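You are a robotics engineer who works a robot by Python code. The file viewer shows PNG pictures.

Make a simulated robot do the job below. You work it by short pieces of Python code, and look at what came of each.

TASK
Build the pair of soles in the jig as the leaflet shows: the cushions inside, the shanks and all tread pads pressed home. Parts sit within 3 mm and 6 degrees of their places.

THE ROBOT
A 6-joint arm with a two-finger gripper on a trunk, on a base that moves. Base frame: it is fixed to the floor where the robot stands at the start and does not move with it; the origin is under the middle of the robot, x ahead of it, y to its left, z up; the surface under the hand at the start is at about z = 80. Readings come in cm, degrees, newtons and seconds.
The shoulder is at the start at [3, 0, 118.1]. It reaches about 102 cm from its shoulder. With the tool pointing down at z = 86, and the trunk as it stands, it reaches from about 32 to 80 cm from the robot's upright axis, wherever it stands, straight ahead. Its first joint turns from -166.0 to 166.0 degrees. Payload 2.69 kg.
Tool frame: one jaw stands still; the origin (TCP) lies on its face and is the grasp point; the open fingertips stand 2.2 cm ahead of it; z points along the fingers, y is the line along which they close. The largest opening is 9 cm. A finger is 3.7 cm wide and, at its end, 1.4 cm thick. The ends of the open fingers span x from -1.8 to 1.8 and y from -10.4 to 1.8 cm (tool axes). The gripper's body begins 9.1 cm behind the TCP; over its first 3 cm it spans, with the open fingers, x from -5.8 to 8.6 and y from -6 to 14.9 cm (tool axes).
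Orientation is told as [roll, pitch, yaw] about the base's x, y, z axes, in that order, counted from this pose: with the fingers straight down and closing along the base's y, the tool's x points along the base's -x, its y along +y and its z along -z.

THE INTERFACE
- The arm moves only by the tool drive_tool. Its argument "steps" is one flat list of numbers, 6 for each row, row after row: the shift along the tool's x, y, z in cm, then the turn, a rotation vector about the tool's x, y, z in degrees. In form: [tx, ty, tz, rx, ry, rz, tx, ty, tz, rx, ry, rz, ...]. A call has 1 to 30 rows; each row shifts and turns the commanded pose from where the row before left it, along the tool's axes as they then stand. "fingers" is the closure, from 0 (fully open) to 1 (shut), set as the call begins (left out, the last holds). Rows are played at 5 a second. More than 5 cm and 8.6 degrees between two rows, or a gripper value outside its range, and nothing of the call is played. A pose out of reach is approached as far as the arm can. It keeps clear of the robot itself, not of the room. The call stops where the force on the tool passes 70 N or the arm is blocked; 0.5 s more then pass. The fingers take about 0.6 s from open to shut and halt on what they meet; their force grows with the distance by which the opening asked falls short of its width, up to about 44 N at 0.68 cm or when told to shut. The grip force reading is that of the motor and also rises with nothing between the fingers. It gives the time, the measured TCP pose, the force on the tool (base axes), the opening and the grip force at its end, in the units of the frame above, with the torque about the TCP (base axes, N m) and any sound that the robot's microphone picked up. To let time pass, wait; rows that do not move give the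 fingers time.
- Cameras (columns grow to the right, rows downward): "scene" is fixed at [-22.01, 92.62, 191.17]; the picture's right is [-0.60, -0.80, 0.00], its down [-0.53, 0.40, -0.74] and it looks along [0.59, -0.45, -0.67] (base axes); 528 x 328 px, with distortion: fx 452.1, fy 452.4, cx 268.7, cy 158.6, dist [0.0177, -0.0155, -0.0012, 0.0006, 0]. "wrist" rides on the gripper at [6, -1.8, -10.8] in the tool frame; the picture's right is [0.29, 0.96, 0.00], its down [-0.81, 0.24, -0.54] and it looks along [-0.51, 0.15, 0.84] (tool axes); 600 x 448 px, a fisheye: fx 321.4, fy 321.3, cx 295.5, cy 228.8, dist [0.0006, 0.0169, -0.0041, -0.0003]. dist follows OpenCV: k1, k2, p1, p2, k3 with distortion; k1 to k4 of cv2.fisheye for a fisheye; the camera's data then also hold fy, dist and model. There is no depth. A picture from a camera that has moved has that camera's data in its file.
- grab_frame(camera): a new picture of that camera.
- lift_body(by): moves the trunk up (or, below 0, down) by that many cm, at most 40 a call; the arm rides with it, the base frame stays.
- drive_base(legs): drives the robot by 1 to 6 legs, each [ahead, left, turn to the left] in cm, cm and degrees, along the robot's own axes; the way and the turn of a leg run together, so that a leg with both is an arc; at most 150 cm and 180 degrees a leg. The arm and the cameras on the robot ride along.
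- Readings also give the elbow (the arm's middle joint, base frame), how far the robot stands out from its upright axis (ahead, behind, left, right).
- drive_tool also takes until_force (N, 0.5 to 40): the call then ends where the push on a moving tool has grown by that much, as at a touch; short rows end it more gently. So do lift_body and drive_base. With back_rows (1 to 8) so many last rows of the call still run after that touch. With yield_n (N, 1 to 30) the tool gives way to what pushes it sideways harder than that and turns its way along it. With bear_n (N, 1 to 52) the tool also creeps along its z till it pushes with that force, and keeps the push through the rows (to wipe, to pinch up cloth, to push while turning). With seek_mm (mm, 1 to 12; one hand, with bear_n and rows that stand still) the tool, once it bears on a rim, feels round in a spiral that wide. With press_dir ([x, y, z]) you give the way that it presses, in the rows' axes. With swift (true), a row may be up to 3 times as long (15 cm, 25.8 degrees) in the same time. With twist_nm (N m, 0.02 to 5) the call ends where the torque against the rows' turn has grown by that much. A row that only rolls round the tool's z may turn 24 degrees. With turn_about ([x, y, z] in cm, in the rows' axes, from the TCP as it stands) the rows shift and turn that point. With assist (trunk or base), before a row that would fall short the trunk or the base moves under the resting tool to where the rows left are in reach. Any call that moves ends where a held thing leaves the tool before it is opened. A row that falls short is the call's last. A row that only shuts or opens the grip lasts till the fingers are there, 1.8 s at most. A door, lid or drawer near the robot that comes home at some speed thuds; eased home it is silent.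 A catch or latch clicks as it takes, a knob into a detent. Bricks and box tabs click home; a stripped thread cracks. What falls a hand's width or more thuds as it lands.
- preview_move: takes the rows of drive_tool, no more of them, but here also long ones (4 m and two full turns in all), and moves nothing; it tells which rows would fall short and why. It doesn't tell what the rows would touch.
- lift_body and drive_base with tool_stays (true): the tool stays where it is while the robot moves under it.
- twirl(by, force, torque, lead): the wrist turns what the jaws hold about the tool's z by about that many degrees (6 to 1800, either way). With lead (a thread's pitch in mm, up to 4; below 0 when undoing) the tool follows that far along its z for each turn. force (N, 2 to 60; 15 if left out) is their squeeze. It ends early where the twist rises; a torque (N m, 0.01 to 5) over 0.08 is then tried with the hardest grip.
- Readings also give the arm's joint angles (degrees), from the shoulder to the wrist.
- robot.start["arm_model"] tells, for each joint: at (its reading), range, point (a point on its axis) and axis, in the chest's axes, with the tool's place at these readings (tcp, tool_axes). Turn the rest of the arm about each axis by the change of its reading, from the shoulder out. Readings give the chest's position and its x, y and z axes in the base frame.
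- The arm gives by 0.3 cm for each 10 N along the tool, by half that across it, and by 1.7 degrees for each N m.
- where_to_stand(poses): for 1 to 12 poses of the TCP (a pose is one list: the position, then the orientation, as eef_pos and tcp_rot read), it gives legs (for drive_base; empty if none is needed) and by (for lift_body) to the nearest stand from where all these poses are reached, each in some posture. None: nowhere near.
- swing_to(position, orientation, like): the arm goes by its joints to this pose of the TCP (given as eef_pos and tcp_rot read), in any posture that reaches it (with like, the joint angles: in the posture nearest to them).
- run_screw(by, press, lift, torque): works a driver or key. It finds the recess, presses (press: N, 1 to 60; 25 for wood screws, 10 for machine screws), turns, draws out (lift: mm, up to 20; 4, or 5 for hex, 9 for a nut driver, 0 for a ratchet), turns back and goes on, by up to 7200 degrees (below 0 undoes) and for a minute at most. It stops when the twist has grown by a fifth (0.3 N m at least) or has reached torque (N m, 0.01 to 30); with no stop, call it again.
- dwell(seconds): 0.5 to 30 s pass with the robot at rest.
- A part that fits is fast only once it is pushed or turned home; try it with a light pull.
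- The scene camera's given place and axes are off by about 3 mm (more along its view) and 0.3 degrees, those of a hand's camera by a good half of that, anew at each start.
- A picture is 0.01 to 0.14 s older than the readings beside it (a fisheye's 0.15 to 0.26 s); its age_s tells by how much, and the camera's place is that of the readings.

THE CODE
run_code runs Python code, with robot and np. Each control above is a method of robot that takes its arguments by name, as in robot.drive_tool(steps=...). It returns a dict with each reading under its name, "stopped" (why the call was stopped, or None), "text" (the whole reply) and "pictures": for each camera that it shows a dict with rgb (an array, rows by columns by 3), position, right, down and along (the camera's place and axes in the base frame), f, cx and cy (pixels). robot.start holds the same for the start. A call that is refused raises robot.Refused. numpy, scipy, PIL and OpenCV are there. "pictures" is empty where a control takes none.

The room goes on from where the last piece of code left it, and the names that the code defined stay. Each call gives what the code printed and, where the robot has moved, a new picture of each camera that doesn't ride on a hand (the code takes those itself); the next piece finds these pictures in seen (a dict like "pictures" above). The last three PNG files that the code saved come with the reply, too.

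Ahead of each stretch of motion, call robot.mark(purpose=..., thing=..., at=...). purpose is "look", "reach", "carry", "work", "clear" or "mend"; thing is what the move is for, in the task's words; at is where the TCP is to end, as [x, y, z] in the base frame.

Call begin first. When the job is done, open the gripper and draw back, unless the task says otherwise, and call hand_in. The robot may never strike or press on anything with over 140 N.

Request:
begin()

```text
The code runs in /workdir/runs/start0.
t: 0.0
eef_pos: [48.46, -15.26, 112.76]
tcp_rot: [0.0, 0.1, 0.0]
wrist_force: [-0.4, -0.1, 0.3]
moment: [0.0, -0.03, -0.01]
opening: 9.0
grip_force: 0.0
joint angles: [18.6, 16.3, 0.0, 110.2, 0.0, 53.4, -18.6]
elbow: [17.3, -5.04, 156.3]
trunk travel left (down, up): [-25.0, 29.0]
robot x, y, heading: [-0.16, 0.18, 0.1]
stands out: [55.7, 27.0, 27.0, 27.0]
chest position: [0.33, -0.01, 118.14]
chest axes: [[1.0, 0.0, -0.0025], [0.0, 1.0, 0.0007], [0.0025, -0.0007, 1.0]]
at 0 s; pictures: scene
```

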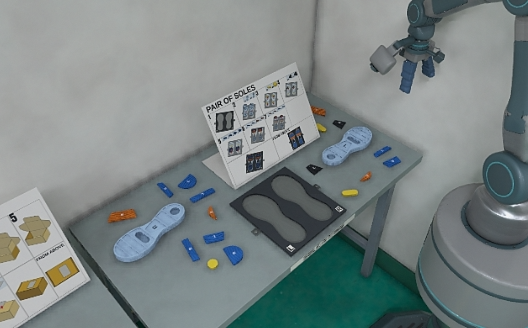

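```python
import cv2, json
from PIL import Image
print(robot.start.keys())
for k,v in robot.start.items():
    if k!='pictures': print(k, v)
s=robot.grab_frame(camera='scene'); w=robot.grab_frame(camera='wrist')
print(s.keys())
for k,v in w['pictures']['wrist'].items():
    if k!='rgb': print(k,v)
for k,v in s['pictures']['scene'].items():
    if k!='rgb': print(k,v)
S=s['pictures']['scene']['rgb']; W=w['pictures']['wrist']['rgb']
Image.fromarray(S).resize((528*3,328*3),Image.LANCZOS).save('s.png')
Image.fromarray(W).resize((1200,896),Image.LANCZOS).save('w.png')
```

```text
dict_keys(['stopped', 'text', 't', 'eef_pos', 'tcp_rot', 'wrist_force', 'moment', 'opening', 'grip_force', 'joint angles', 'elbow', 'trunk travel left (down, up)', 'robot x, y, heading', 'stands out', 'chest position', 'chest axes', 'pictures', 'arm_model'])
stopped None
text t: 0.0
eef_pos: [48.46, -15.26, 112.76]
tcp_rot: [0.0, 0.1, 0.0]
wrist_force: [-0.4, -0.1, 0.3]
moment: [0.0, -0.03, -0.01]
opening: 9.0
grip_force: 0.0
joint angles: [18.6, 16.3, 0.0, 110.2, 0.0, 53.4, -18.6]
elbow: [17.3, -5.04, 156.3]
trunk travel left (down, up): [-25.0, 29.0]
robot x, y, heading: [-0.16, 0.18, 0.1]
stands out: [55.7, 27.0, 27.0, 27.0]
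chest position: [0.33, -0.01, 118.14]
chest axes: [[1.0, 0.0, -0.0025], [0.0, 1.0, 0.0007], [0.0025, -0.0007, 1.0]]
t 0.0
eef_pos [48.46, -15.26, 112.76]
tcp_rot [0.0, 0.1, 0.0]
wrist_force [-0.4, -0.1, 0.3]
moment [0.0, -0.03, -0.01]
opening 9.0
grip_force 0.0
joint angles [18.6, 16.3, 0.0, 110.2, 0.0, 53.4, -18.6]
elbow [17.3, -5.04, 156.3]
trunk travel left (down, up) [-25.0, 29.0]
robot x, y, heading [-0.16, 0.18, 0.1]
stands out [55.7, 27.0, 27.0, 27.0]
chest position [0.33, -0.01, 118.14]
chest axes [[1.0, 0.0, -0.0025], [0.0, 1.0, 0.0007], [0.0025, -0.0007, 1.0]]
arm_model {'at': [18.63, 16.27, 0.0, 110.22, 0.03, 53.43, -18.65], 'range': [[-164.0, 164.0], [-84.0, 118.0], [0.0, 0.0], [2.0, 147.0], [-164.0, 164.0], [-115.0, 115.0], [-172.0, 172.0]], 'point': [[2.75, 0.07, -17.24], [2.71, 0.08, 0.07], [5.91, -1.0, 11.76], [16.98, -4.73, 37.94], [28.35, -8.56, 34.02], [47.78, -15.11, 18.94], [47.81, -15.12, 11.94]], 'axis': [[0.0025, -0.0007, -1.0], [0.3194, 0.9476, 0.0001], [0.0, 0.0, 0.0], [0.3194, 0.9476, 0.0001], [0.7633, -0.2572, -0.5926], [0.3197, 0.9475, 0.0005], [0.0039, -0.0008, -1.0]], 'slides': [False, False, False, False, False, False, False], 'tcp': [47.88, -15.13, -4.86], 'tool_axes': [[-1.0, -0.0001, -0.0039], [-0.0001, 1.0, -0.0008], [0.0039, -0.0008, -1.0]]}
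dict_keys(['stopped', 'text', 'taken', 'pictures'])
position [ 42.64 -17.12 123.78]
right [-0.2882  0.9576  0.002 ]
down [0.8086 0.2422 0.5361]
along [ 0.513   0.1561 -0.8441]
f 321.4
cx 295.5
cy 228.8
fy 321.3
dist [ 0.0006  0.0169 -0.0041 -0.0003]
model fisheye
age_s 0.215
position [-22.01  92.62 191.17]
right [-0.6041 -0.7969  0.    ]
down [-0.5335  0.4044 -0.7429]
along [ 0.592  -0.4488 -0.6694]
f 452.1
cx 268.7
cy 158.6
fy 452.4
dist [ 0.0177 -0.0155 -0.0012  0.0006  0.    ]
model radial
age_s 0.083
at 0 s; pictures: s.png, w.png
```

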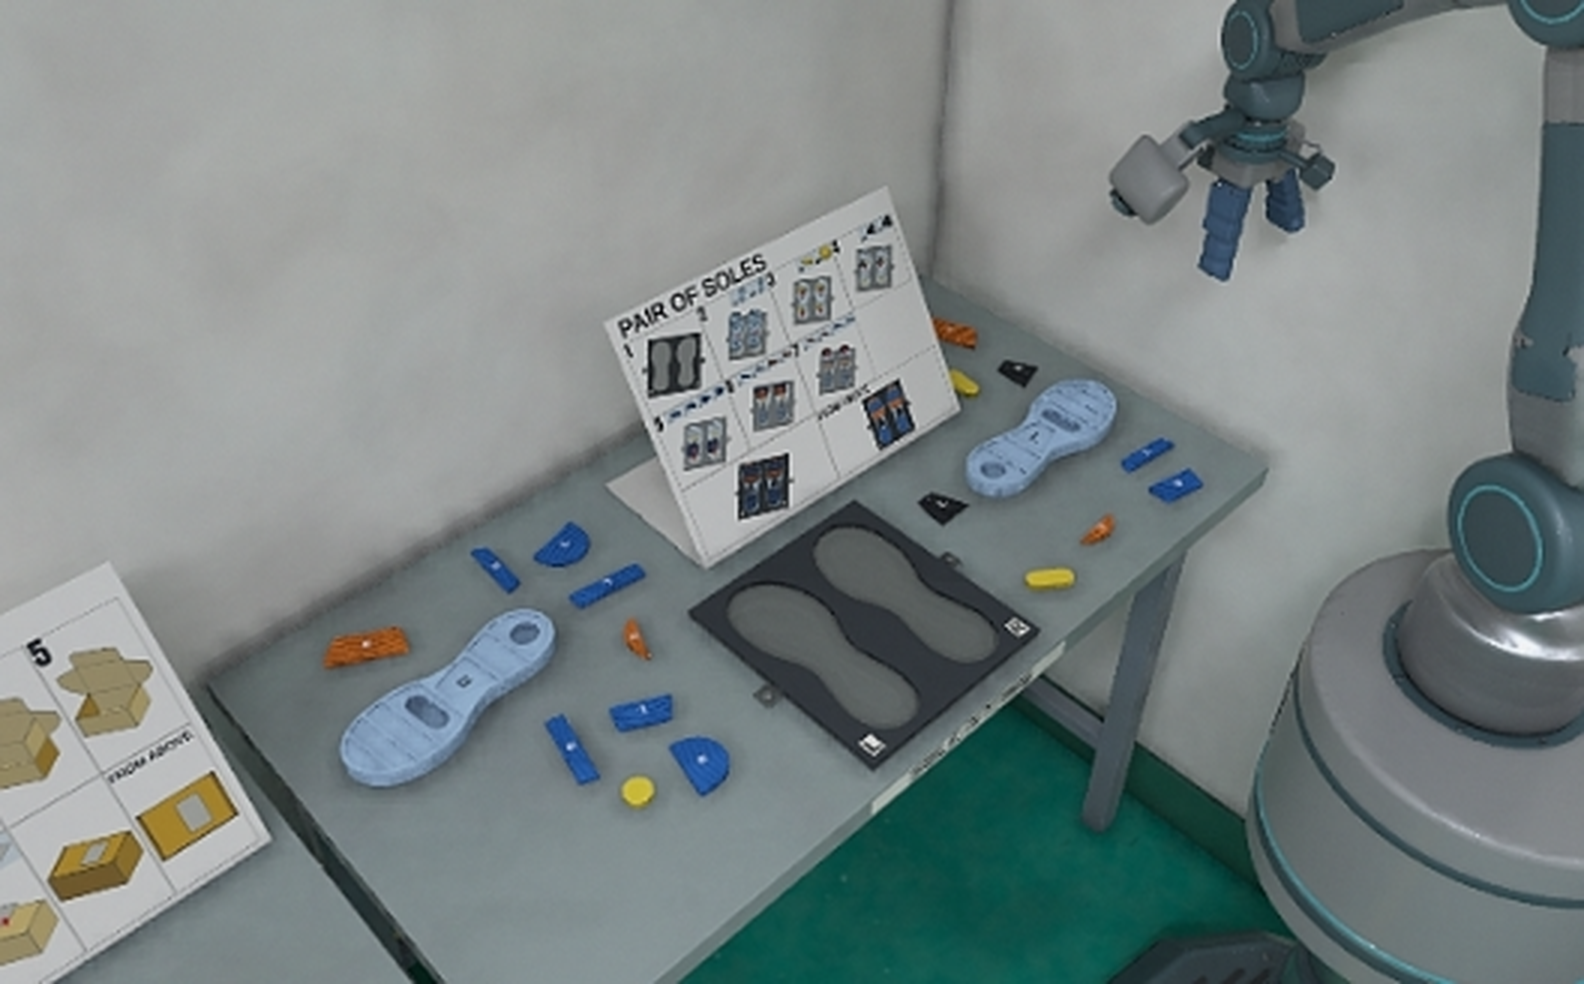

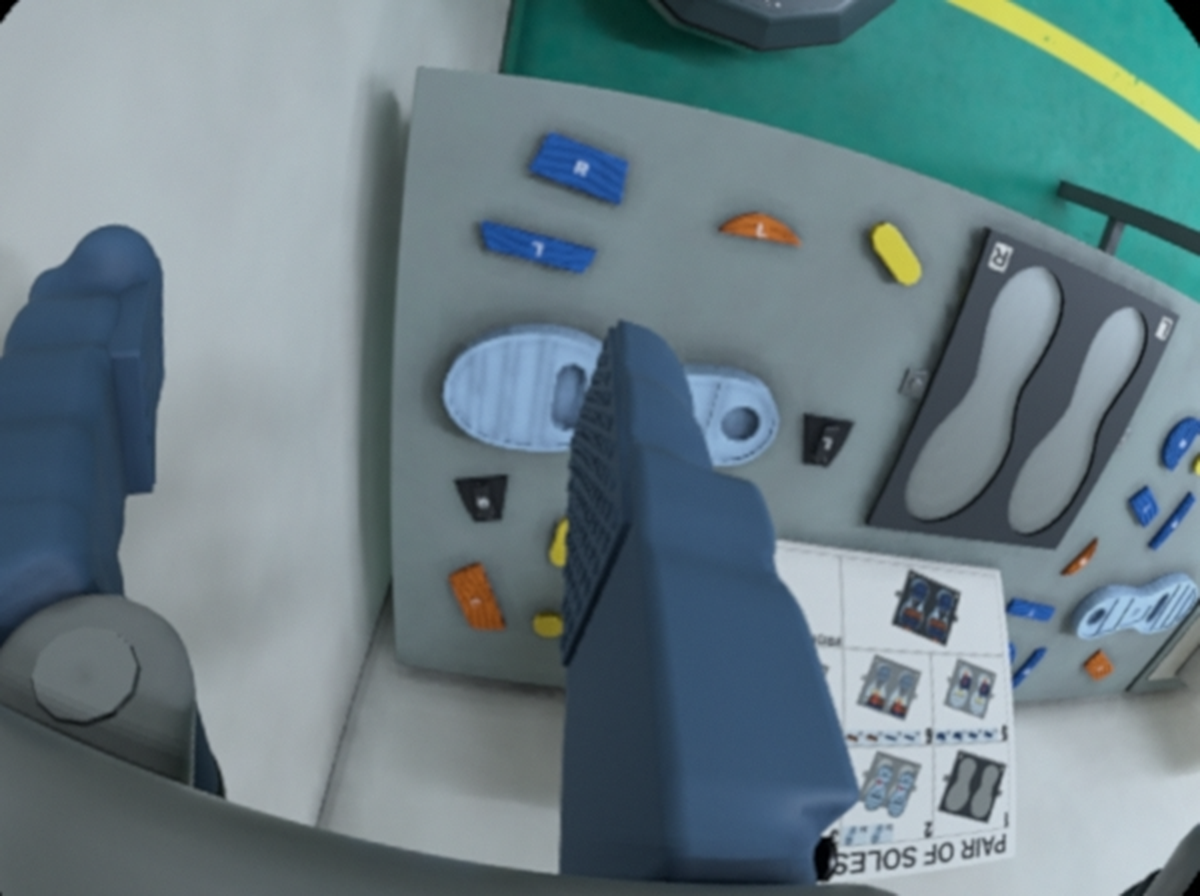

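```python
from scipy.spatial.transform import Rotation as Rot
def proj(c,P):
    P=np.asarray(P,float); d=P-np.array(c['position'])
    X=d@np.array(c['right']);Y=d@np.array(c['down']);Z=d@np.array(c['along'])
    k=c['dist']
    if c['model']=='fisheye':
        r=np.hypot(X,Y); th=np.arctan2(r,Z)
        td=th*(1+k[0]*th**2+k[1]*th**4+k[2]*th**6+k[3]*th**8)
        s=td/np.maximum(r,1e-9); x=X*s;y=Y*s
    else:
        a=X/Z;b=Y/Z;r2=a*a+b*b
        m=1+k[0]*r2+k[1]*r2**2+k[4]*r2**3
        x=a*m+2*k[2]*a*b+k[3]*(r2+2*a*a); y=b*m+k[2]*(r2+2*b*b)+2*k[3]*a*b
    return np.stack([c['f']*x+c['cx'],c['fy']*y+c['cy']],-1)
def ray(c,uv):
    uv=np.asarray(uv,float).reshape(-1,1,2)
    K=np.array([[c['f'],0,c['cx']],[0,c['fy'],c['cy']],[0,0,1]])
    if c['model']=='fisheye':
        x=(uv[:,0,0]-c['cx'])/c['f'];y=(uv[:,0,1]-c['cy'])/c['fy'];td=np.hypot(x,y);k=c['dist'];th=td.copy()
        for i in range(20): th=td/(1+k[0]*th**2+k[1]*th**4+k[2]*th**6+k[3]*th**8)
        s=np.sin(th)/np.maximum(td,1e-9); v=np.stack([x*s,y*s,np.cos(th)],-1)
    else:
        p=cv2.undistortPoints(uv,K,np.array(c['dist'],float))[:,0]; v=np.c_[p,np.ones(len(p))]; v/=np.linalg.norm(v,axis=1)[:,None]
    return v@np.array([c['right'],c['down'],c['along']])
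def hit(c,uv,z):
    d=ray(c,uv);p=np.array(c['position']);t=(z-p[2])/d[:,2]
    return p+d*t[:,None]
def ortho(c,x0,x1,y0,y1,z,ppc=10,grid=5,img=None):
    # picture: up=+x, left=+y
    xs=x1-(np.arange(int((x1-x0)*ppc))+.5)/ppc; ys=y1-(np.arange(int((y1-y0)*ppc))+.5)/ppc
    X,Y=np.meshgrid(xs,ys,indexing='ij');P=np.stack([X,Y,np.full_like(X,z)],-1)
    uv=proj(c,P).astype(np.float32)
    o=cv2.remap(c['rgb'] if img is None else img,uv[...,0],uv[...,1],cv2.INTER_CUBIC)
    if grid: o=addgrid(o,x0,x1,y0,y1,ppc,grid)
    return o
def addgrid(o,x0,x1,y0,y1,ppc,grid):
    o=o.copy()
    for x in np.arange(np.ceil(x0/grid)*grid,x1,grid):
        r=int(round((x1-x)*ppc-.5)); cv2.putText(o,'%g'%x,(0,r+4),0,0.4,(255,0,0),1)
        for y in np.arange(np.ceil(y0/grid)*grid,y1,grid):
            cc=int(round((y1-y)*ppc-.5)); cv2.drawMarker(o,(cc,r),(255,0,0),cv2.MARKER_CROSS,5,1)
    for y in np.arange(np.ceil(y0/grid)*grid,y1,grid):
        cc=int(round((y1-y)*ppc-.5)); cv2.putText(o,'%g'%y,(cc-10,10),0,0.4,(255,0,0),1)
    return o
def save(a,n): Image.fromarray(a).save(n)
def avg(cam,n=6):
    fs=[robot.grab_frame(camera=cam)['pictures'][cam] for i in range(n)]
    c=dict(fs[-1]); c['rgb']=np.mean([f['rgb'].astype(float) for f in fs],0).round().astype(np.uint8); return c
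S0=avg('scene',10);W0=avg('wrist',10)
save(ortho(S0,25,90,-55,75,80,12),'so.png');save(ortho(W0,25,90,-55,75,80,12),'wo.png')
save(cv2.resize(S0['rgb'][55:195,195:325],None,fx=8,fy=8,interpolation=cv2.INTER_CUBIC),'l.png')
```

```text
at 0 s; pictures: so.png, wo.png, l.png
```

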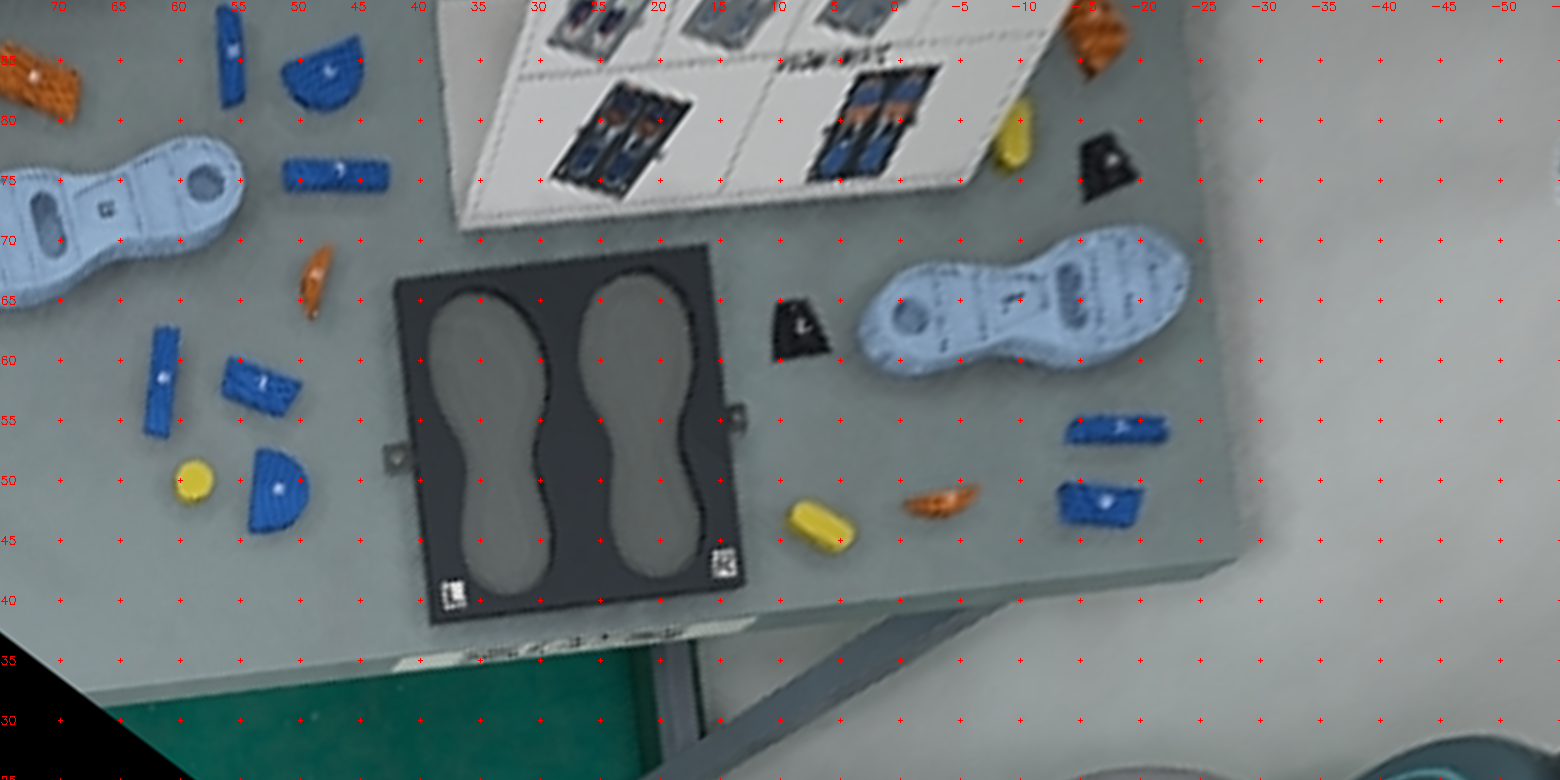

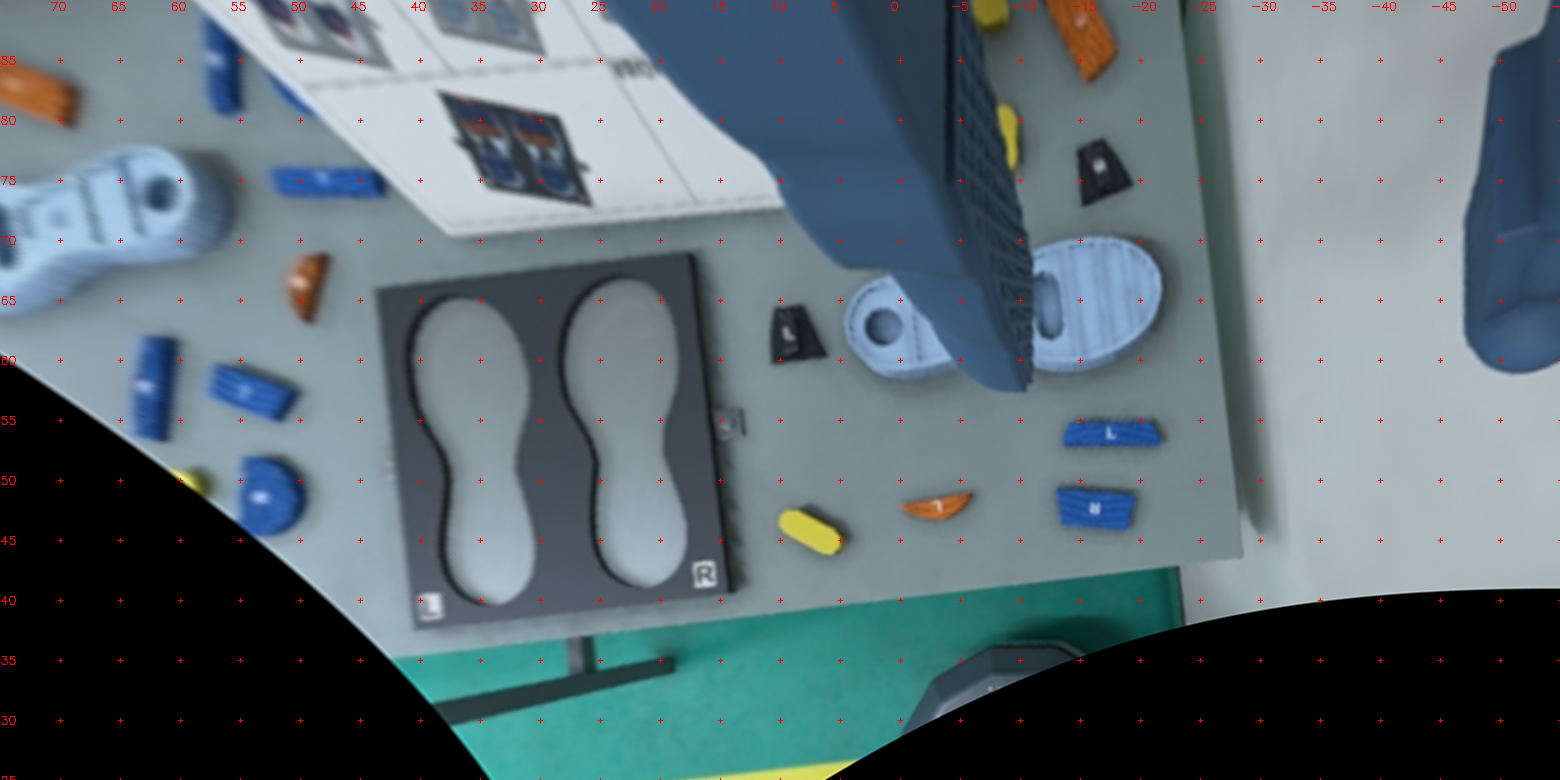

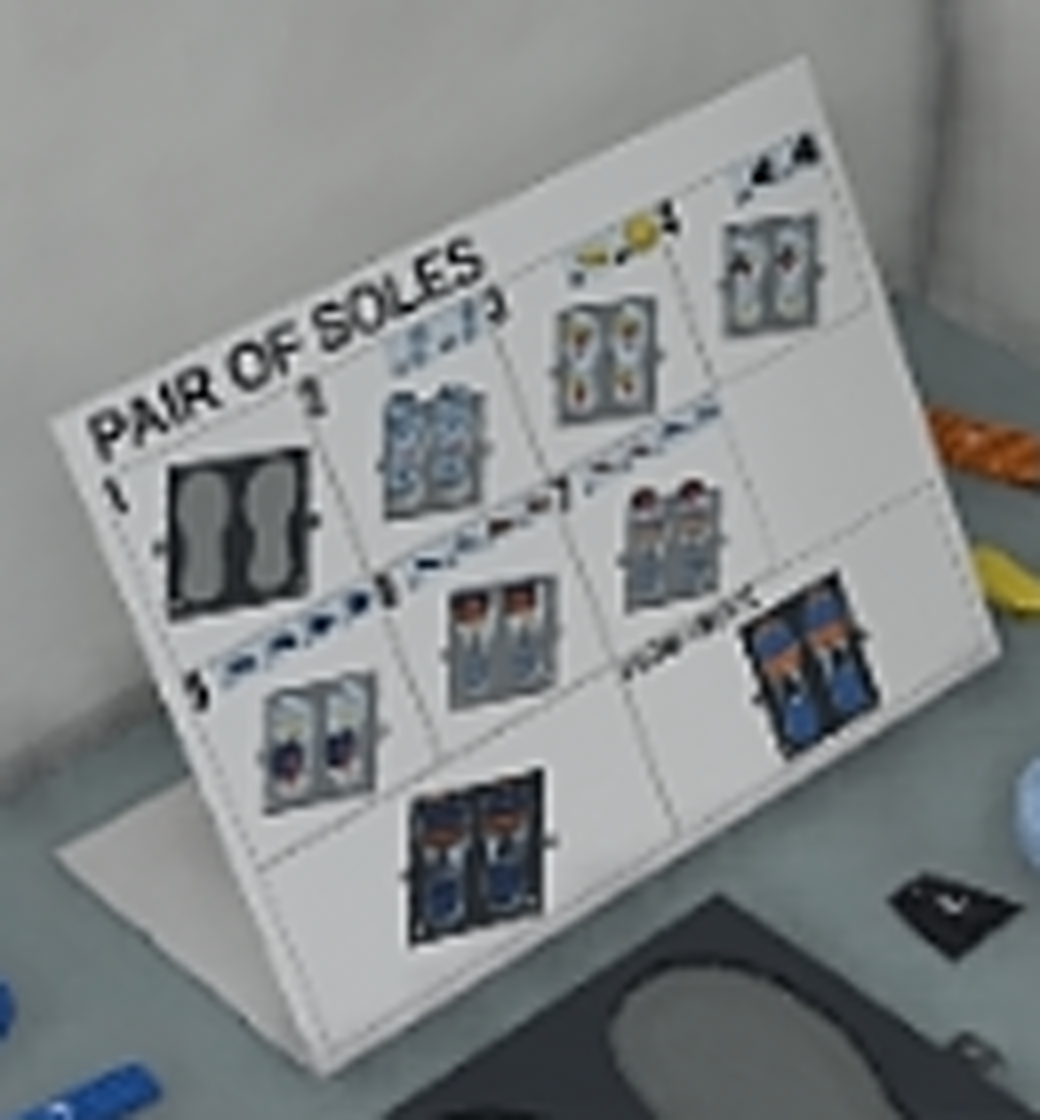

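```python
def tri(obs):
    A=np.zeros((3,3));b=np.zeros(3)
    for c,uv in obs:
        d=ray(c,[uv])[0];p=np.array(c['position']);M=np.eye(3)-np.outer(d,d);A+=M;b+=M@p
    X=np.linalg.solve(A,b)
    return X,[np.round(proj(c,X)-uv,2) for c,uv in obs]
s3=lambda u,v:((u+.5)/3-.5,(v+.5)/3-.5); w2=lambda u,v:((u+.5)/2-.5,(v+.5)/2-.5)
print('TL',tri([(S0,s3(604,322)),(W0,w2(1015,857))]))
print('BL',tri([(S0,s3(706,568)),(W0,w2(1000,570))]))
print('table corner',tri([(S0,s3(1268,467)),(W0,w2(419,67))]))
print('jig',tri([(S0,s3(689,612)),(W0,w2(1056,547))]),tri([(S0,s3(854,501)),(W0,w2(868,521))]),tri([(S0,s3(1040,628)),(W0,w2(989,229))]),tri([(S0,s3(873,767)),(W0,w2(1178,318))]))
print('BR',hit(S0,[s3(960,410),s3(606,487),s3(208,685),s3(935,280),s3(690,975)],80))
print(hit(W0,[w2(398,660),w2(419,67)],80))
print('floor',hit(S0,[s3(1200,940),s3(1100,828),s3(1250,880),s3(1130,800)],0),hit(W0,[w2(770,48),w2(500,70),w2(512,0)],0))
print('oct',tri([(S0,s3(1170,935)),(W0,w2(760,48))]))
save(ortho(S0,20,110,-40,110,80,10),'so.png')
save(cv2.resize(S0['rgb'][0:110,350:470],None,fx=8,fy=8,interpolation=cv2.INTER_CUBIC),'g.png')
save(cv2.resize(W0['rgb'][260:448,380:520][::-1,::-1],None,fx=6,fy=6,interpolation=cv2.INTER_CUBIC),'l.png')
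```

```text
TL (array([ 85.1538848 ,  38.4476997 , 106.71309467]), [array([0.08, 0.33]), array([-0.12,  0.53])])
BL (array([70.11184656, 37.01101673, 80.65329452]), [array([0.31, 0.45]), array([-0.09,  0.88])])
table corner (array([ 43.59032878, -28.53756123,  79.71440228]), [array([ 0.09, -0.02]), array([0.1, 0.2])])
jig (array([65.35449425, 42.40714332, 81.01984264]), [array([0.38, 0.52]), array([-0.08,  0.98])]) (array([68.30976677, 16.92983577, 80.91702216]), [array([0.5 , 0.66]), array([-0.17,  1.65])]) (array([40.72332328, 13.45227607, 81.02854221]), [array([0.22, 0.11]), array([0.05, 0.53])]) (array([37.78201488, 39.23822719, 80.90219052]), [array([-0.15, -0.14]), array([ 0.04, -0.3 ])])
BR [[ 74.63392091  -5.48125399  80.        ]
 [ 89.57785057  38.66482852  80.        ]
 [ 88.1983449   87.58612454  80.        ]
 [ 99.16416084 -22.63050409  80.        ]
 [ 30.92009093  65.27560515  80.        ]]
[[100.36868607 -21.75359855  80.        ]
 [ 43.56572673 -28.4843469   80.        ]]
floor [[ 26.84174359 -19.53544029   0.        ]
 [ 49.85546462 -21.89674092   0.        ]
 [ 28.93069163 -33.79586289   0.        ]
 [ 50.62943404 -29.82720473   0.        ]] [[ 2.29885014e+01  1.14587120e+01  1.42108547e-14]
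 [ 4.25838617e+01 -3.42518424e+01  0.00000000e+00]
 [ 2.90936421e+01 -3.57698221e+01  0.00000000e+00]]
oct (array([25.16931535,  1.7893297 , 29.16429121]), [array([-8.69, -3.24]), array([ -1.79, -11.4 ])])
at 0 s; pictures: so.png, g.png, l.png
```

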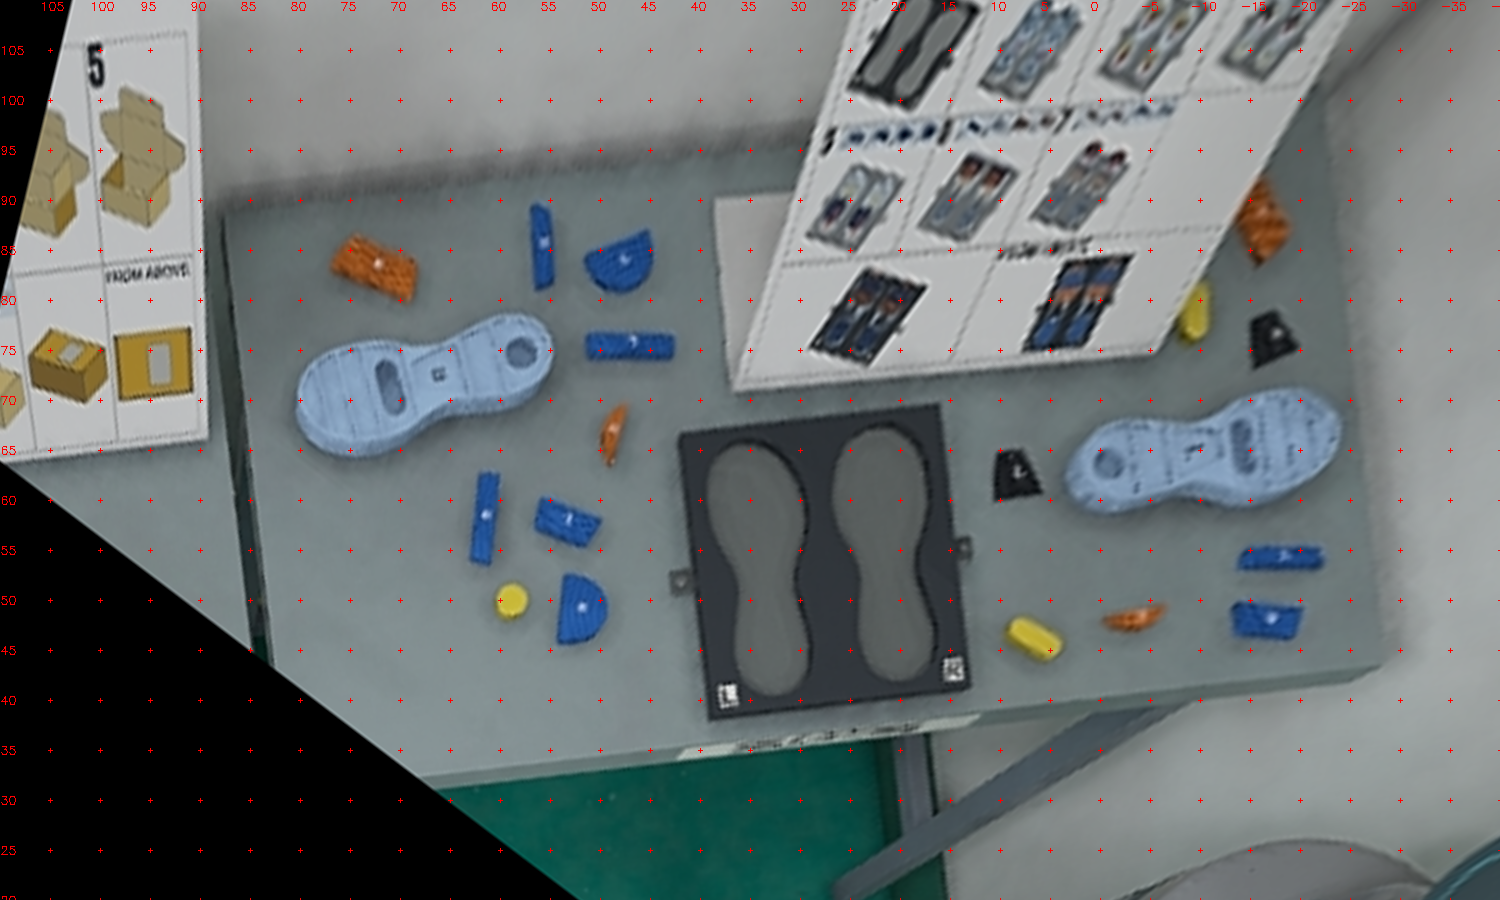

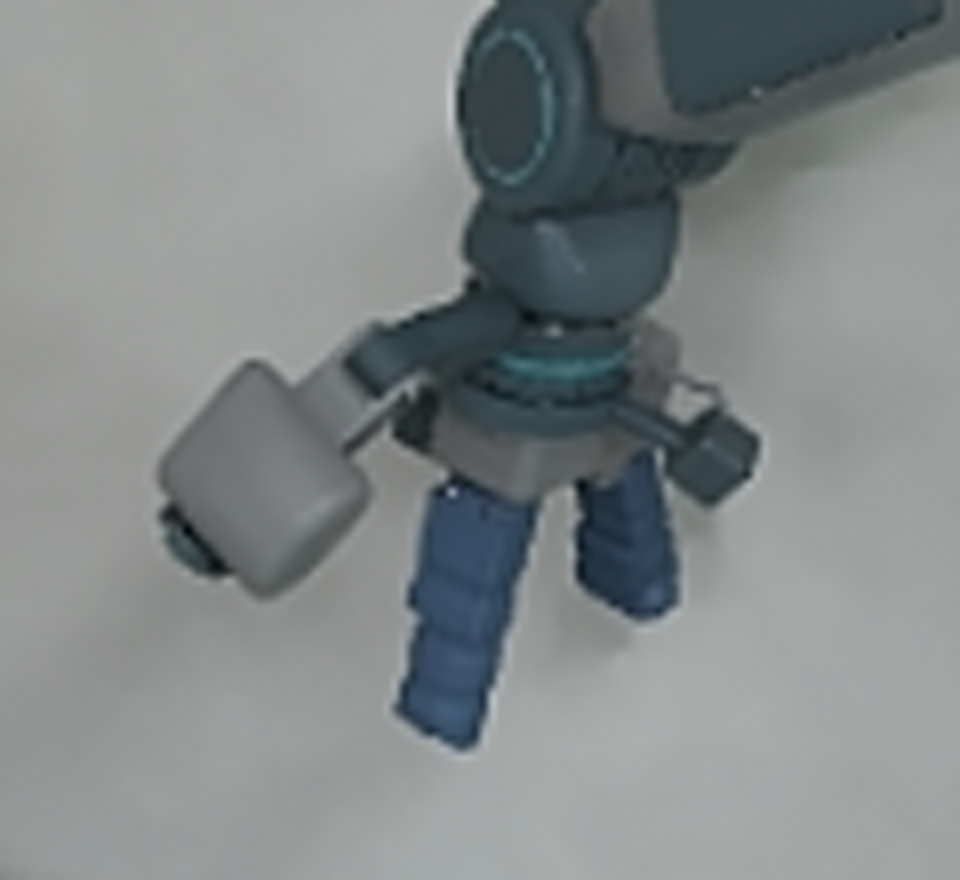

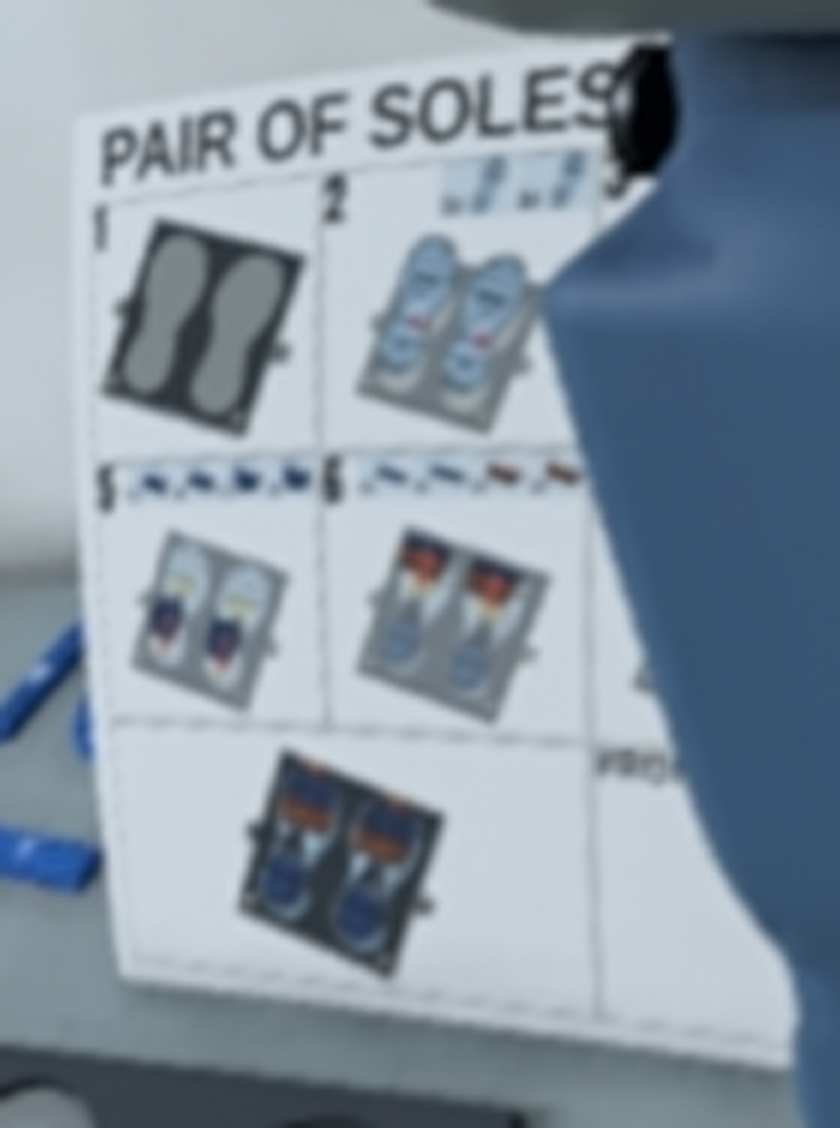

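```python
R0=np.diag([-1.,1,-1])
def Rof(rpy): return Rot.from_euler('xyz',rpy,degrees=True).as_matrix()@R0
st=robot.start
p0=np.array(st['eef_pos']);Rt=Rof(st['tcp_rot'])
g8=lambda u,v:(350+(u+.5)/8-.5,(v+.5)/8-.5)
def onplane(c,uv,p,n):
    d=ray(c,[uv])[0];o=np.array(c['position']);return o+d*((p-o)@n/(d@n))
for nm,uv in dict(lampc=(265,480),lampbot=(265,598),lampleft=(160,470),lamptop=(255,362),lampright=(368,490),lens=(185,545),fixtip=(437,732),movtip=(645,612)).items():
    print(nm,np.round(Rt.T@(onplane(S0,g8(*uv),p0,Rt[:,0])-p0),1))
X,e=tri([(S0,g8(660,612)),(W0,w2(122,230))]);print(Rt.T@(X-p0),e)
X,e=tri([(S0,g8(472,748)),(W0,w2(622,321))]);print(Rt.T@(X-p0),e)
print(Rt.T@(np.array(W0['position'])-p0), Rt.T@np.array([W0['right'],W0['down'],W0['along']]).T)
# overlay tool points on the wrist picture
im=cv2.resize(W0['rgb'],None,fx=2,fy=2,interpolation=cv2.INTER_CUBIC)
for P in [(1.8,0,2.2),(-1.8,0,2.2),(1.8,1.4,2.2),(0,0,0),(1.8,0,0),(-1.8,0,0),(1.8,-9,2.2),(-1.8,-9,2.2),(1.8,-10.4,2.2),(1.8,-9,0),(-1.8,-9,0)]:
    uv=proj(W0,p0+Rt@np.array(P))*2+.5; cv2.circle(im,tuple(int(a) for a in uv),3,(255,0,0),-1); cv2.putText(im,str(P),tuple(int(a) for a in uv+5),0,0.4,(255,255,0))
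save(im,'w.png')
for poses in ([[89,-7,82.4,0,0,90],[87,-16,82.4,0,0,90],[43,20,84,0,0,6],[65,35,84,0,0,6]],[[83,72,82.4,0,0,0],[85,55,82.4,0,0,0],[43,20,84,0,0,6]]):
    print(robot.where_to_stand(poses=poses)['text'])
```

```text
lampc [  0.   14.5 -14.2]
lampbot [ 0.  13.2 -8.9]
lampleft [  0.   20.2 -16.5]
lamptop [  0.   16.2 -19.2]
lampright [  0.    8.4 -11.7]
lens [  0.   18.2 -12.9]
fixtip [0.  0.6 1.8]
movtip [  0.  -12.    1.1]
[  1.80436491 -10.05354062  -0.52508139] [array([0.12, 0.  ]), array([0.32, 0.79])]
[1.42800221 0.1697177  2.00158695] [array([ 0.  , -0.02]), array([-0.02, -0.  ])]
[  5.83922465  -1.86       -11.0098254 ] [[ 0.28820305 -0.8076631  -0.51447245]
 [ 0.9576      0.2422      0.1561    ]
 [-0.00149699 -0.53751046  0.84320336]]
legs: [[22.5, 0.0, 0.0]]
by: 10.0
legs: [[22.5, 45.0, 0.0]]
by: 10.0
at 0 s; pictures: scene, w.png
```

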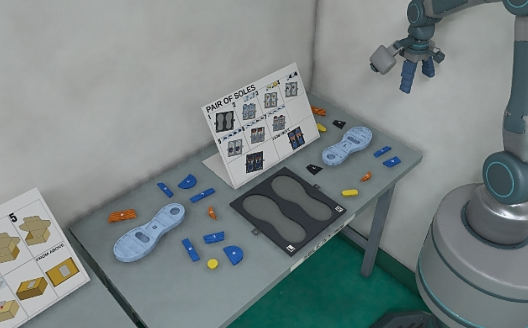

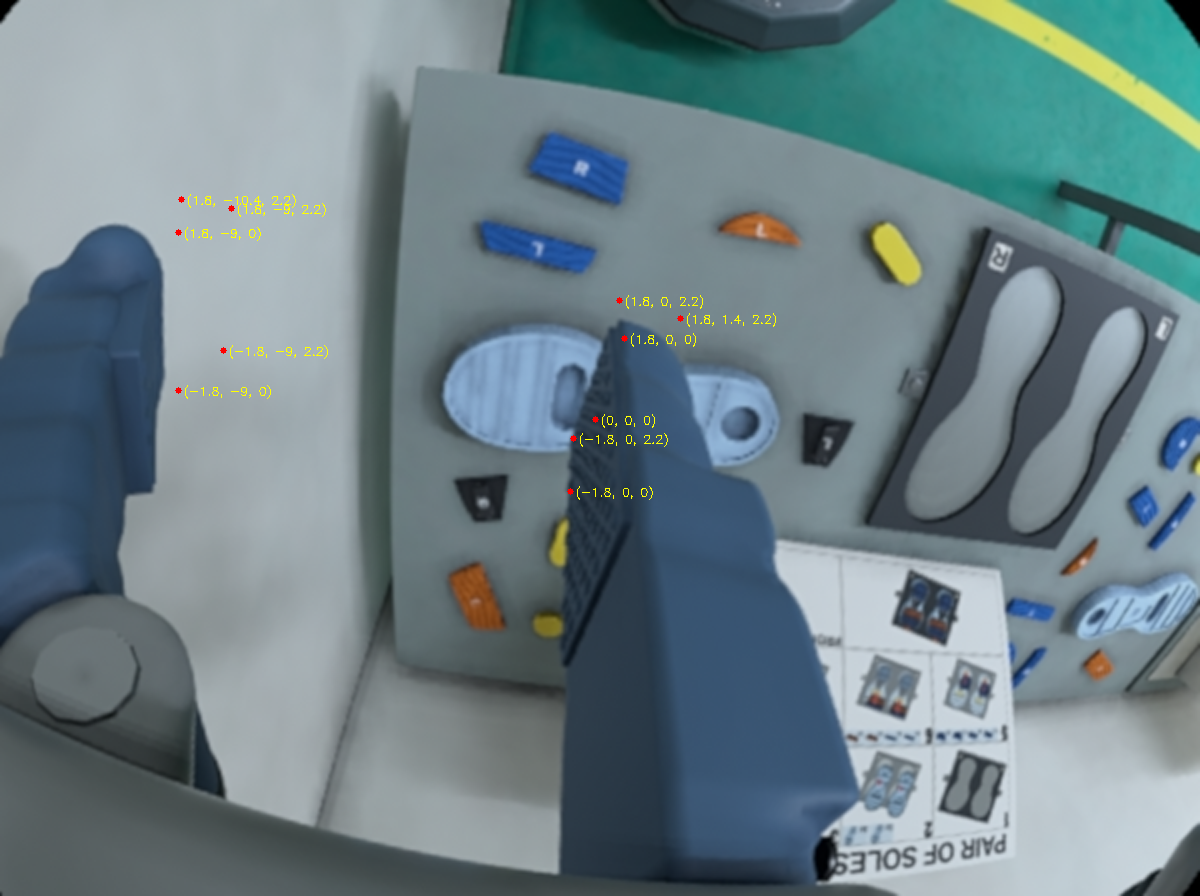

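```python
# camera in tool frame (nominal)
CT=dict(W0); CT['position']=np.array([6,-1.8,-10.8])
def toolcam(c):
    d=dict(c); d['position']=np.array([6,-1.8,-10.8]); 
    d['right'],d['down'],d['along']=RC[:,0],RC[:,1],RC[:,2]; return d
Rt0=Rof([0,0.06,0])
RC=Rt.T@np.array([W0['right'],W0['down'],W0['along']]).T
def side(c,x,ppc=50,y0=-13,y1=5,z0=-11,z1=4):
    c=toolcam(c)
    ys=y0+(np.arange(int((y1-y0)*ppc))+.5)/ppc; zs=z0+(np.arange(int((z1-z0)*ppc))+.5)/ppc
    Z,Y=np.meshgrid(zs,ys,indexing='ij');uv=proj(c,np.stack([np.full_like(Z,x),Y,Z],-1)).astype(np.float32)
    o=cv2.remap(c['rgb'],uv[...,0],uv[...,1],cv2.INTER_CUBIC)
    o=np.clip(o*1.4,0,255).astype(np.uint8)
    for y in range(y0,y1):
        cv2.putText(o,str(y),(int((y-y0)*ppc)-5,10),0,.4,(255,0,0))
        for z in range(z0,z1):
            cv2.drawMarker(o,(int((y-y0)*ppc),int((z-z0)*ppc)),(255,0,0),cv2.MARKER_CROSS,5,1)
            if y==y0: cv2.putText(o,str(z),(0,int((z-z0)*ppc)+4),0,.4,(255,0,0))
    return o
save(side(W0,1.6),'a.png'); save(side(W0,-1.5),'b.png')
print(W0['position'],robot.grab_frame(camera='wrist')['pictures']['wrist']['position'],p0)
```

```text
[ 42.64 -17.12 123.78] [ 42.64 -17.12 123.78] [ 48.46 -15.26 112.76]
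at 0 s; pictures: a.png, b.png
```

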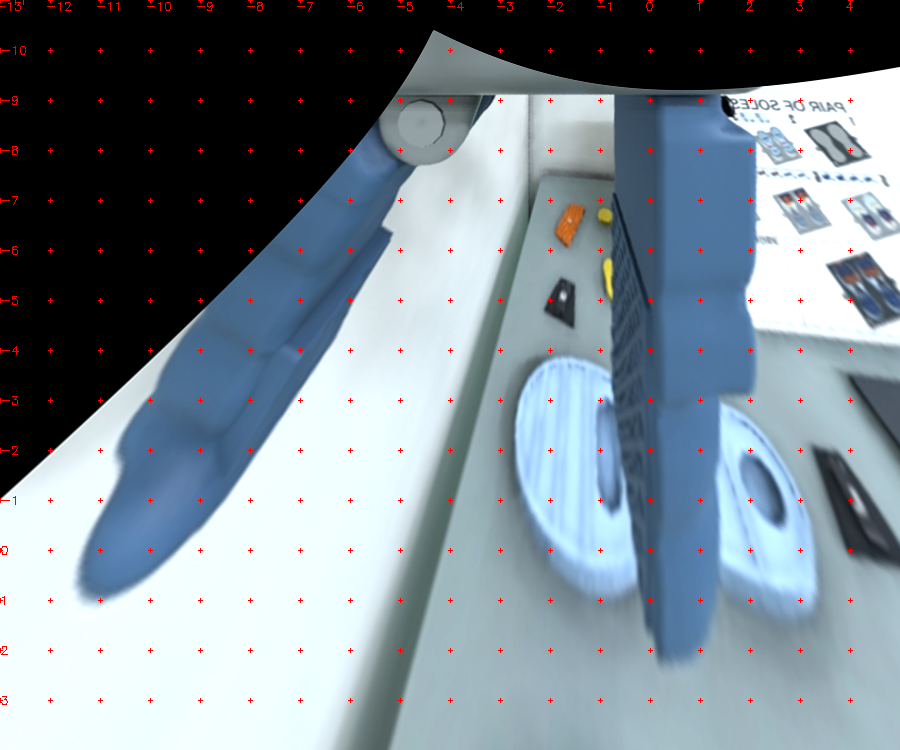

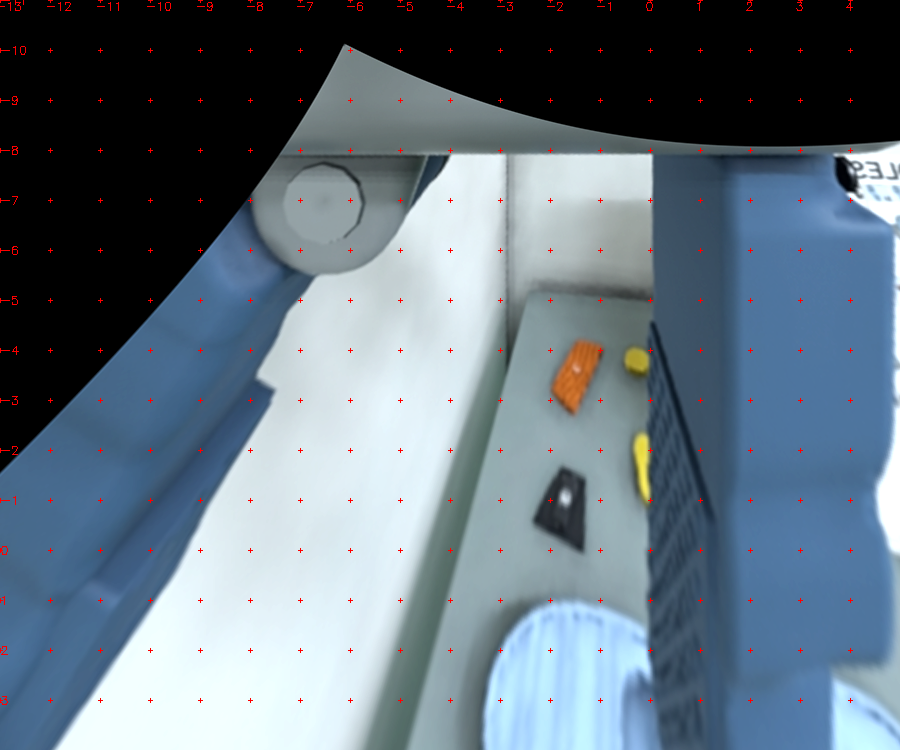

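```python
import time,pickle
class ST: pass
cur=ST(); cur.r=robot.start; cur.yaw=0.0
def Rtool(yaw,tx=0,ty=0):
    return Rot.from_euler('z',yaw,degrees=True).as_matrix()@R0@Rot.from_rotvec(np.radians([tx,ty,0])).as_matrix()
def pose():
    r=cur.r; p=np.array(r['eef_pos']);R=Rof(r['tcp_rot'])
    y=np.degrees(np.arctan2(-R[1,0]-R[0,1],-R[0,0]+R[1,1])); y+=360*round((cur.yaw-y)/360)
    t=np.degrees(Rot.from_matrix(Rtool(y).T@R).as_rotvec())
    return np.r_[p,y,t[0],t[1]]
def plan(wps,start=None,vmax=4.5,amax=8.0,rnd=3.0,ease=True):
    P=[pose() if start is None else np.array(start,float)]+[np.r_[np.array(w,float),np.zeros(6-len(w))] for w in wps]
    L=lambda a,b:max(np.linalg.norm(b[:3]-a[:3]),1e-6)
    pts=[P[0]]
    for i in range(1,len(P)-1):
        a,b,c=P[i-1],P[i],P[i+1]
        f1=min(rnd/L(a,b),.5 if i>1 else .7);f2=min(rnd/L(b,c),.5 if i<len(P)-2 else .7)
        A=b+(a-b)*f1;C=b+(c-b)*f2
        for t in np.linspace(0,1,15): pts.append((1-t)**2*A+2*t*(1-t)*b+t*t*C)
    pts.append(P[-1]);pts=np.array(pts);d=np.diff(pts,axis=0)
    cost=np.maximum(np.linalg.norm(d[:,:3],axis=1)/vmax,np.linalg.norm(d[:,3:],axis=1)/amax)+1e-9
    s=np.r_[0,np.cumsum(cost)];T=s[-1]
    n=int(np.ceil(T+(1.3 if ease and T>1 else 0)));n=max(n,1)
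    w=np.ones(n)
    if ease and n>=3: w[0]=.55;w[-1]=.35;w[-2]=min(w[-2],.8)
    while (w/w.sum()*T).max()>1.04: w=np.insert(w,len(w)//2,1.)
    ss=np.r_[0,np.cumsum(w)/w.sum()*T]
    Q=np.stack([np.interp(ss,s,pts[:,k]) for k in range(6)],1)
    rows=[]
    for a,b in zip(Q[:-1],Q[1:]):
        Ra,Rb=Rtool(*a[3:]),Rtool(*b[3:])
        rows.append(np.r_[Ra.T@(b[:3]-a[:3]),np.degrees(Rot.from_matrix(Ra.T@Rb).as_rotvec())])
    return np.array(rows),Q
def rep(r):
    print('t',r['t'],'pose',np.round(pose(),2),'F',r['wrist_force'],'M',r['moment'],'open',r['opening'],r['grip_force'],'j',r['joint angles'],'stop',r['stopped'])
    known=('t:','eef_pos','tcp_rot','wrist_force','moment','opening','grip_force','joint angles','elbow','trunk travel','robot x','stands out','chest')
    for l in r['text'].split('\n'):
        if not l.startswith(known): print('   >>',l)
def go(wps,fingers=None,vmax=4.5,amax=8.0,rnd=3.0,ease=True,hold=0,**kw):
    rows,Q=plan(wps,vmax=vmax,amax=amax,rnd=rnd,ease=ease)
    if hold: rows=np.vstack([rows,np.zeros((hold,6))])
    if fingers is not None: kw['fingers']=float(fingers)
    k=int(np.ceil(len(rows)/30)); 
    for part in np.array_split(rows,k):
        r=robot.drive_tool(steps=[float(x) for x in part.ravel()],**kw); cur.r=r
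        if r['stopped']: break
    cur.yaw=Q[-1][3]; rep(r); return r
def prev(wps,**kw):
    rows,Q=plan(wps,vmax=15,amax=25,ease=False); print(robot.preview_move(steps=[float(x) for x in rows.ravel()])['text'])
PICS={}
def shot(name,n=4):
    c=avg('wrist',1); time.sleep(.3); c=avg('wrist',n); c['pose']=pose(); c['opening']=cur.r['opening']; c['base']=cur.r['robot x, y, heading']; PICS[name]=c
    pickle.dump(PICS,open('pics.pkl','wb')); return c
W0['pose']=pose();W0['opening']=9;PICS['w0']=W0
def big(c,n='w.png',k=2): save(cv2.resize(c['rgb'],None,fx=k,fy=k,interpolation=cv2.INTER_CUBIC),n)
save(np.vstack([ortho(S0,55,73,-26,8,82,30,2),ortho(W0,55,73,-26,8,82,30,2)]),'a.png')
# trunk radius
for uv in [(1248,810),(1310,600),(1290,690)]:
    d=ray(S0,[s3(*uv)])[0];o=np.array(S0['position']);t=-(o[:2]@d[:2])/(d[:2]@d[:2]);print(np.round(o+t*d,1),np.linalg.norm((o+t*d)[:2]))
```

```text
[15.5  6.7 70.9] 16.87269868235555
[ 16.6   7.5 102.4] 18.1728011997464
[15.7  6.9 90.4] 17.12066406538661
at 0 s; pictures: a.png
```

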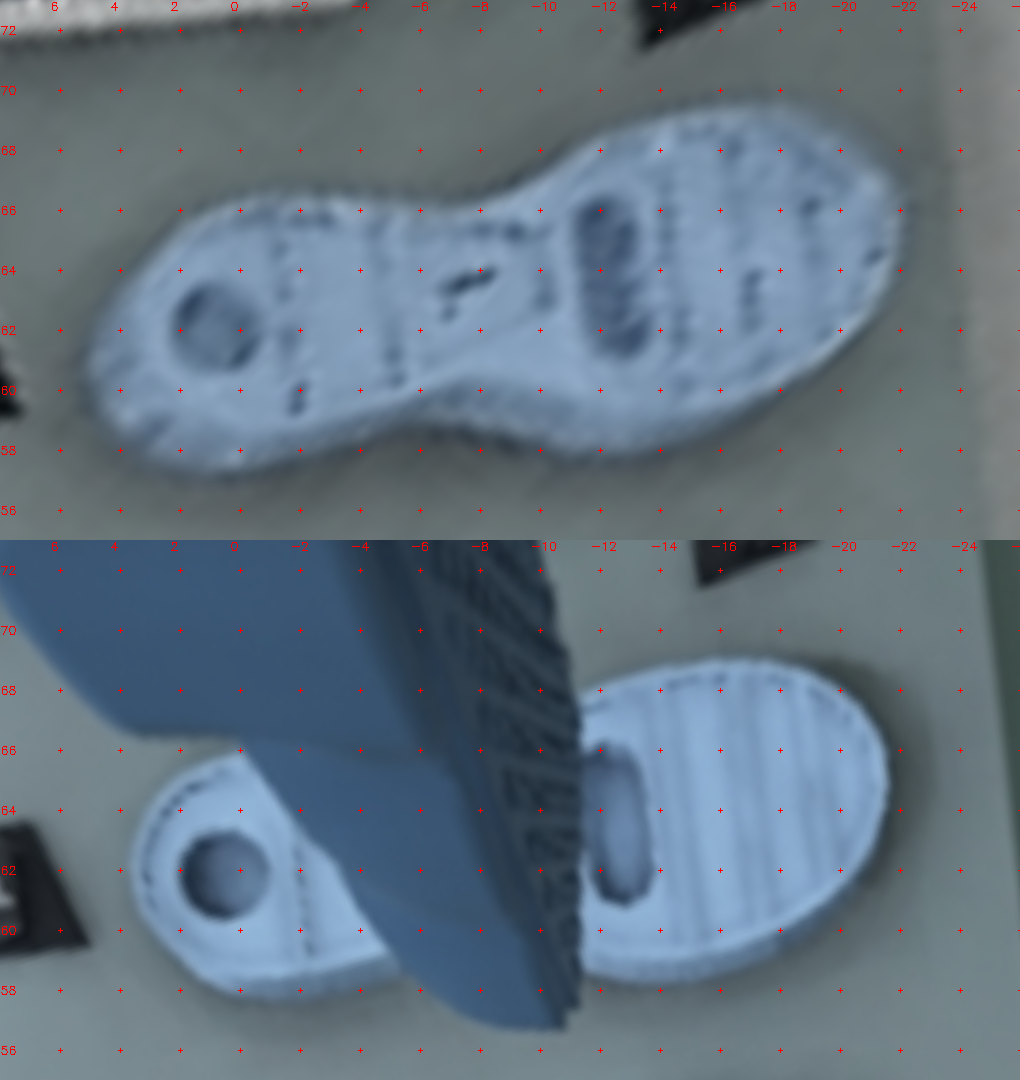

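```python
robot.mark(purpose='reach',thing='left midsole',at=[60.0,-7.7,82.8])
r=go([[59.9,-7.7,96,97.3]],fingers=0.17)
c=shot('mL_pre'); big(c); save(side(c,1.6),'a.png'); save(ortho(c,50,76,-24,12,82,30,2),'b.png')
p=pose();print(Rtool(*p[3:]).T@(np.array(c['position'])-p[:3]))
```

```text
t 4.0 pose [59.89 -7.71 96.12 97.2   0.1   0.2 ] F [-0.8, -0.8, 0.2] M [0.01, 0.02, 0.01] open 7.49 0.1 j [7.7, 41.0, 0.0, 98.5, -0.3, 40.1, -104.6] stop None
   >> joints allow a turn about the tool's z of: [270.0, -60.0]
[  6.05141042  -1.81970025 -10.96578419]
at 4 s; pictures: scene, w.png, a.png, b.png
```

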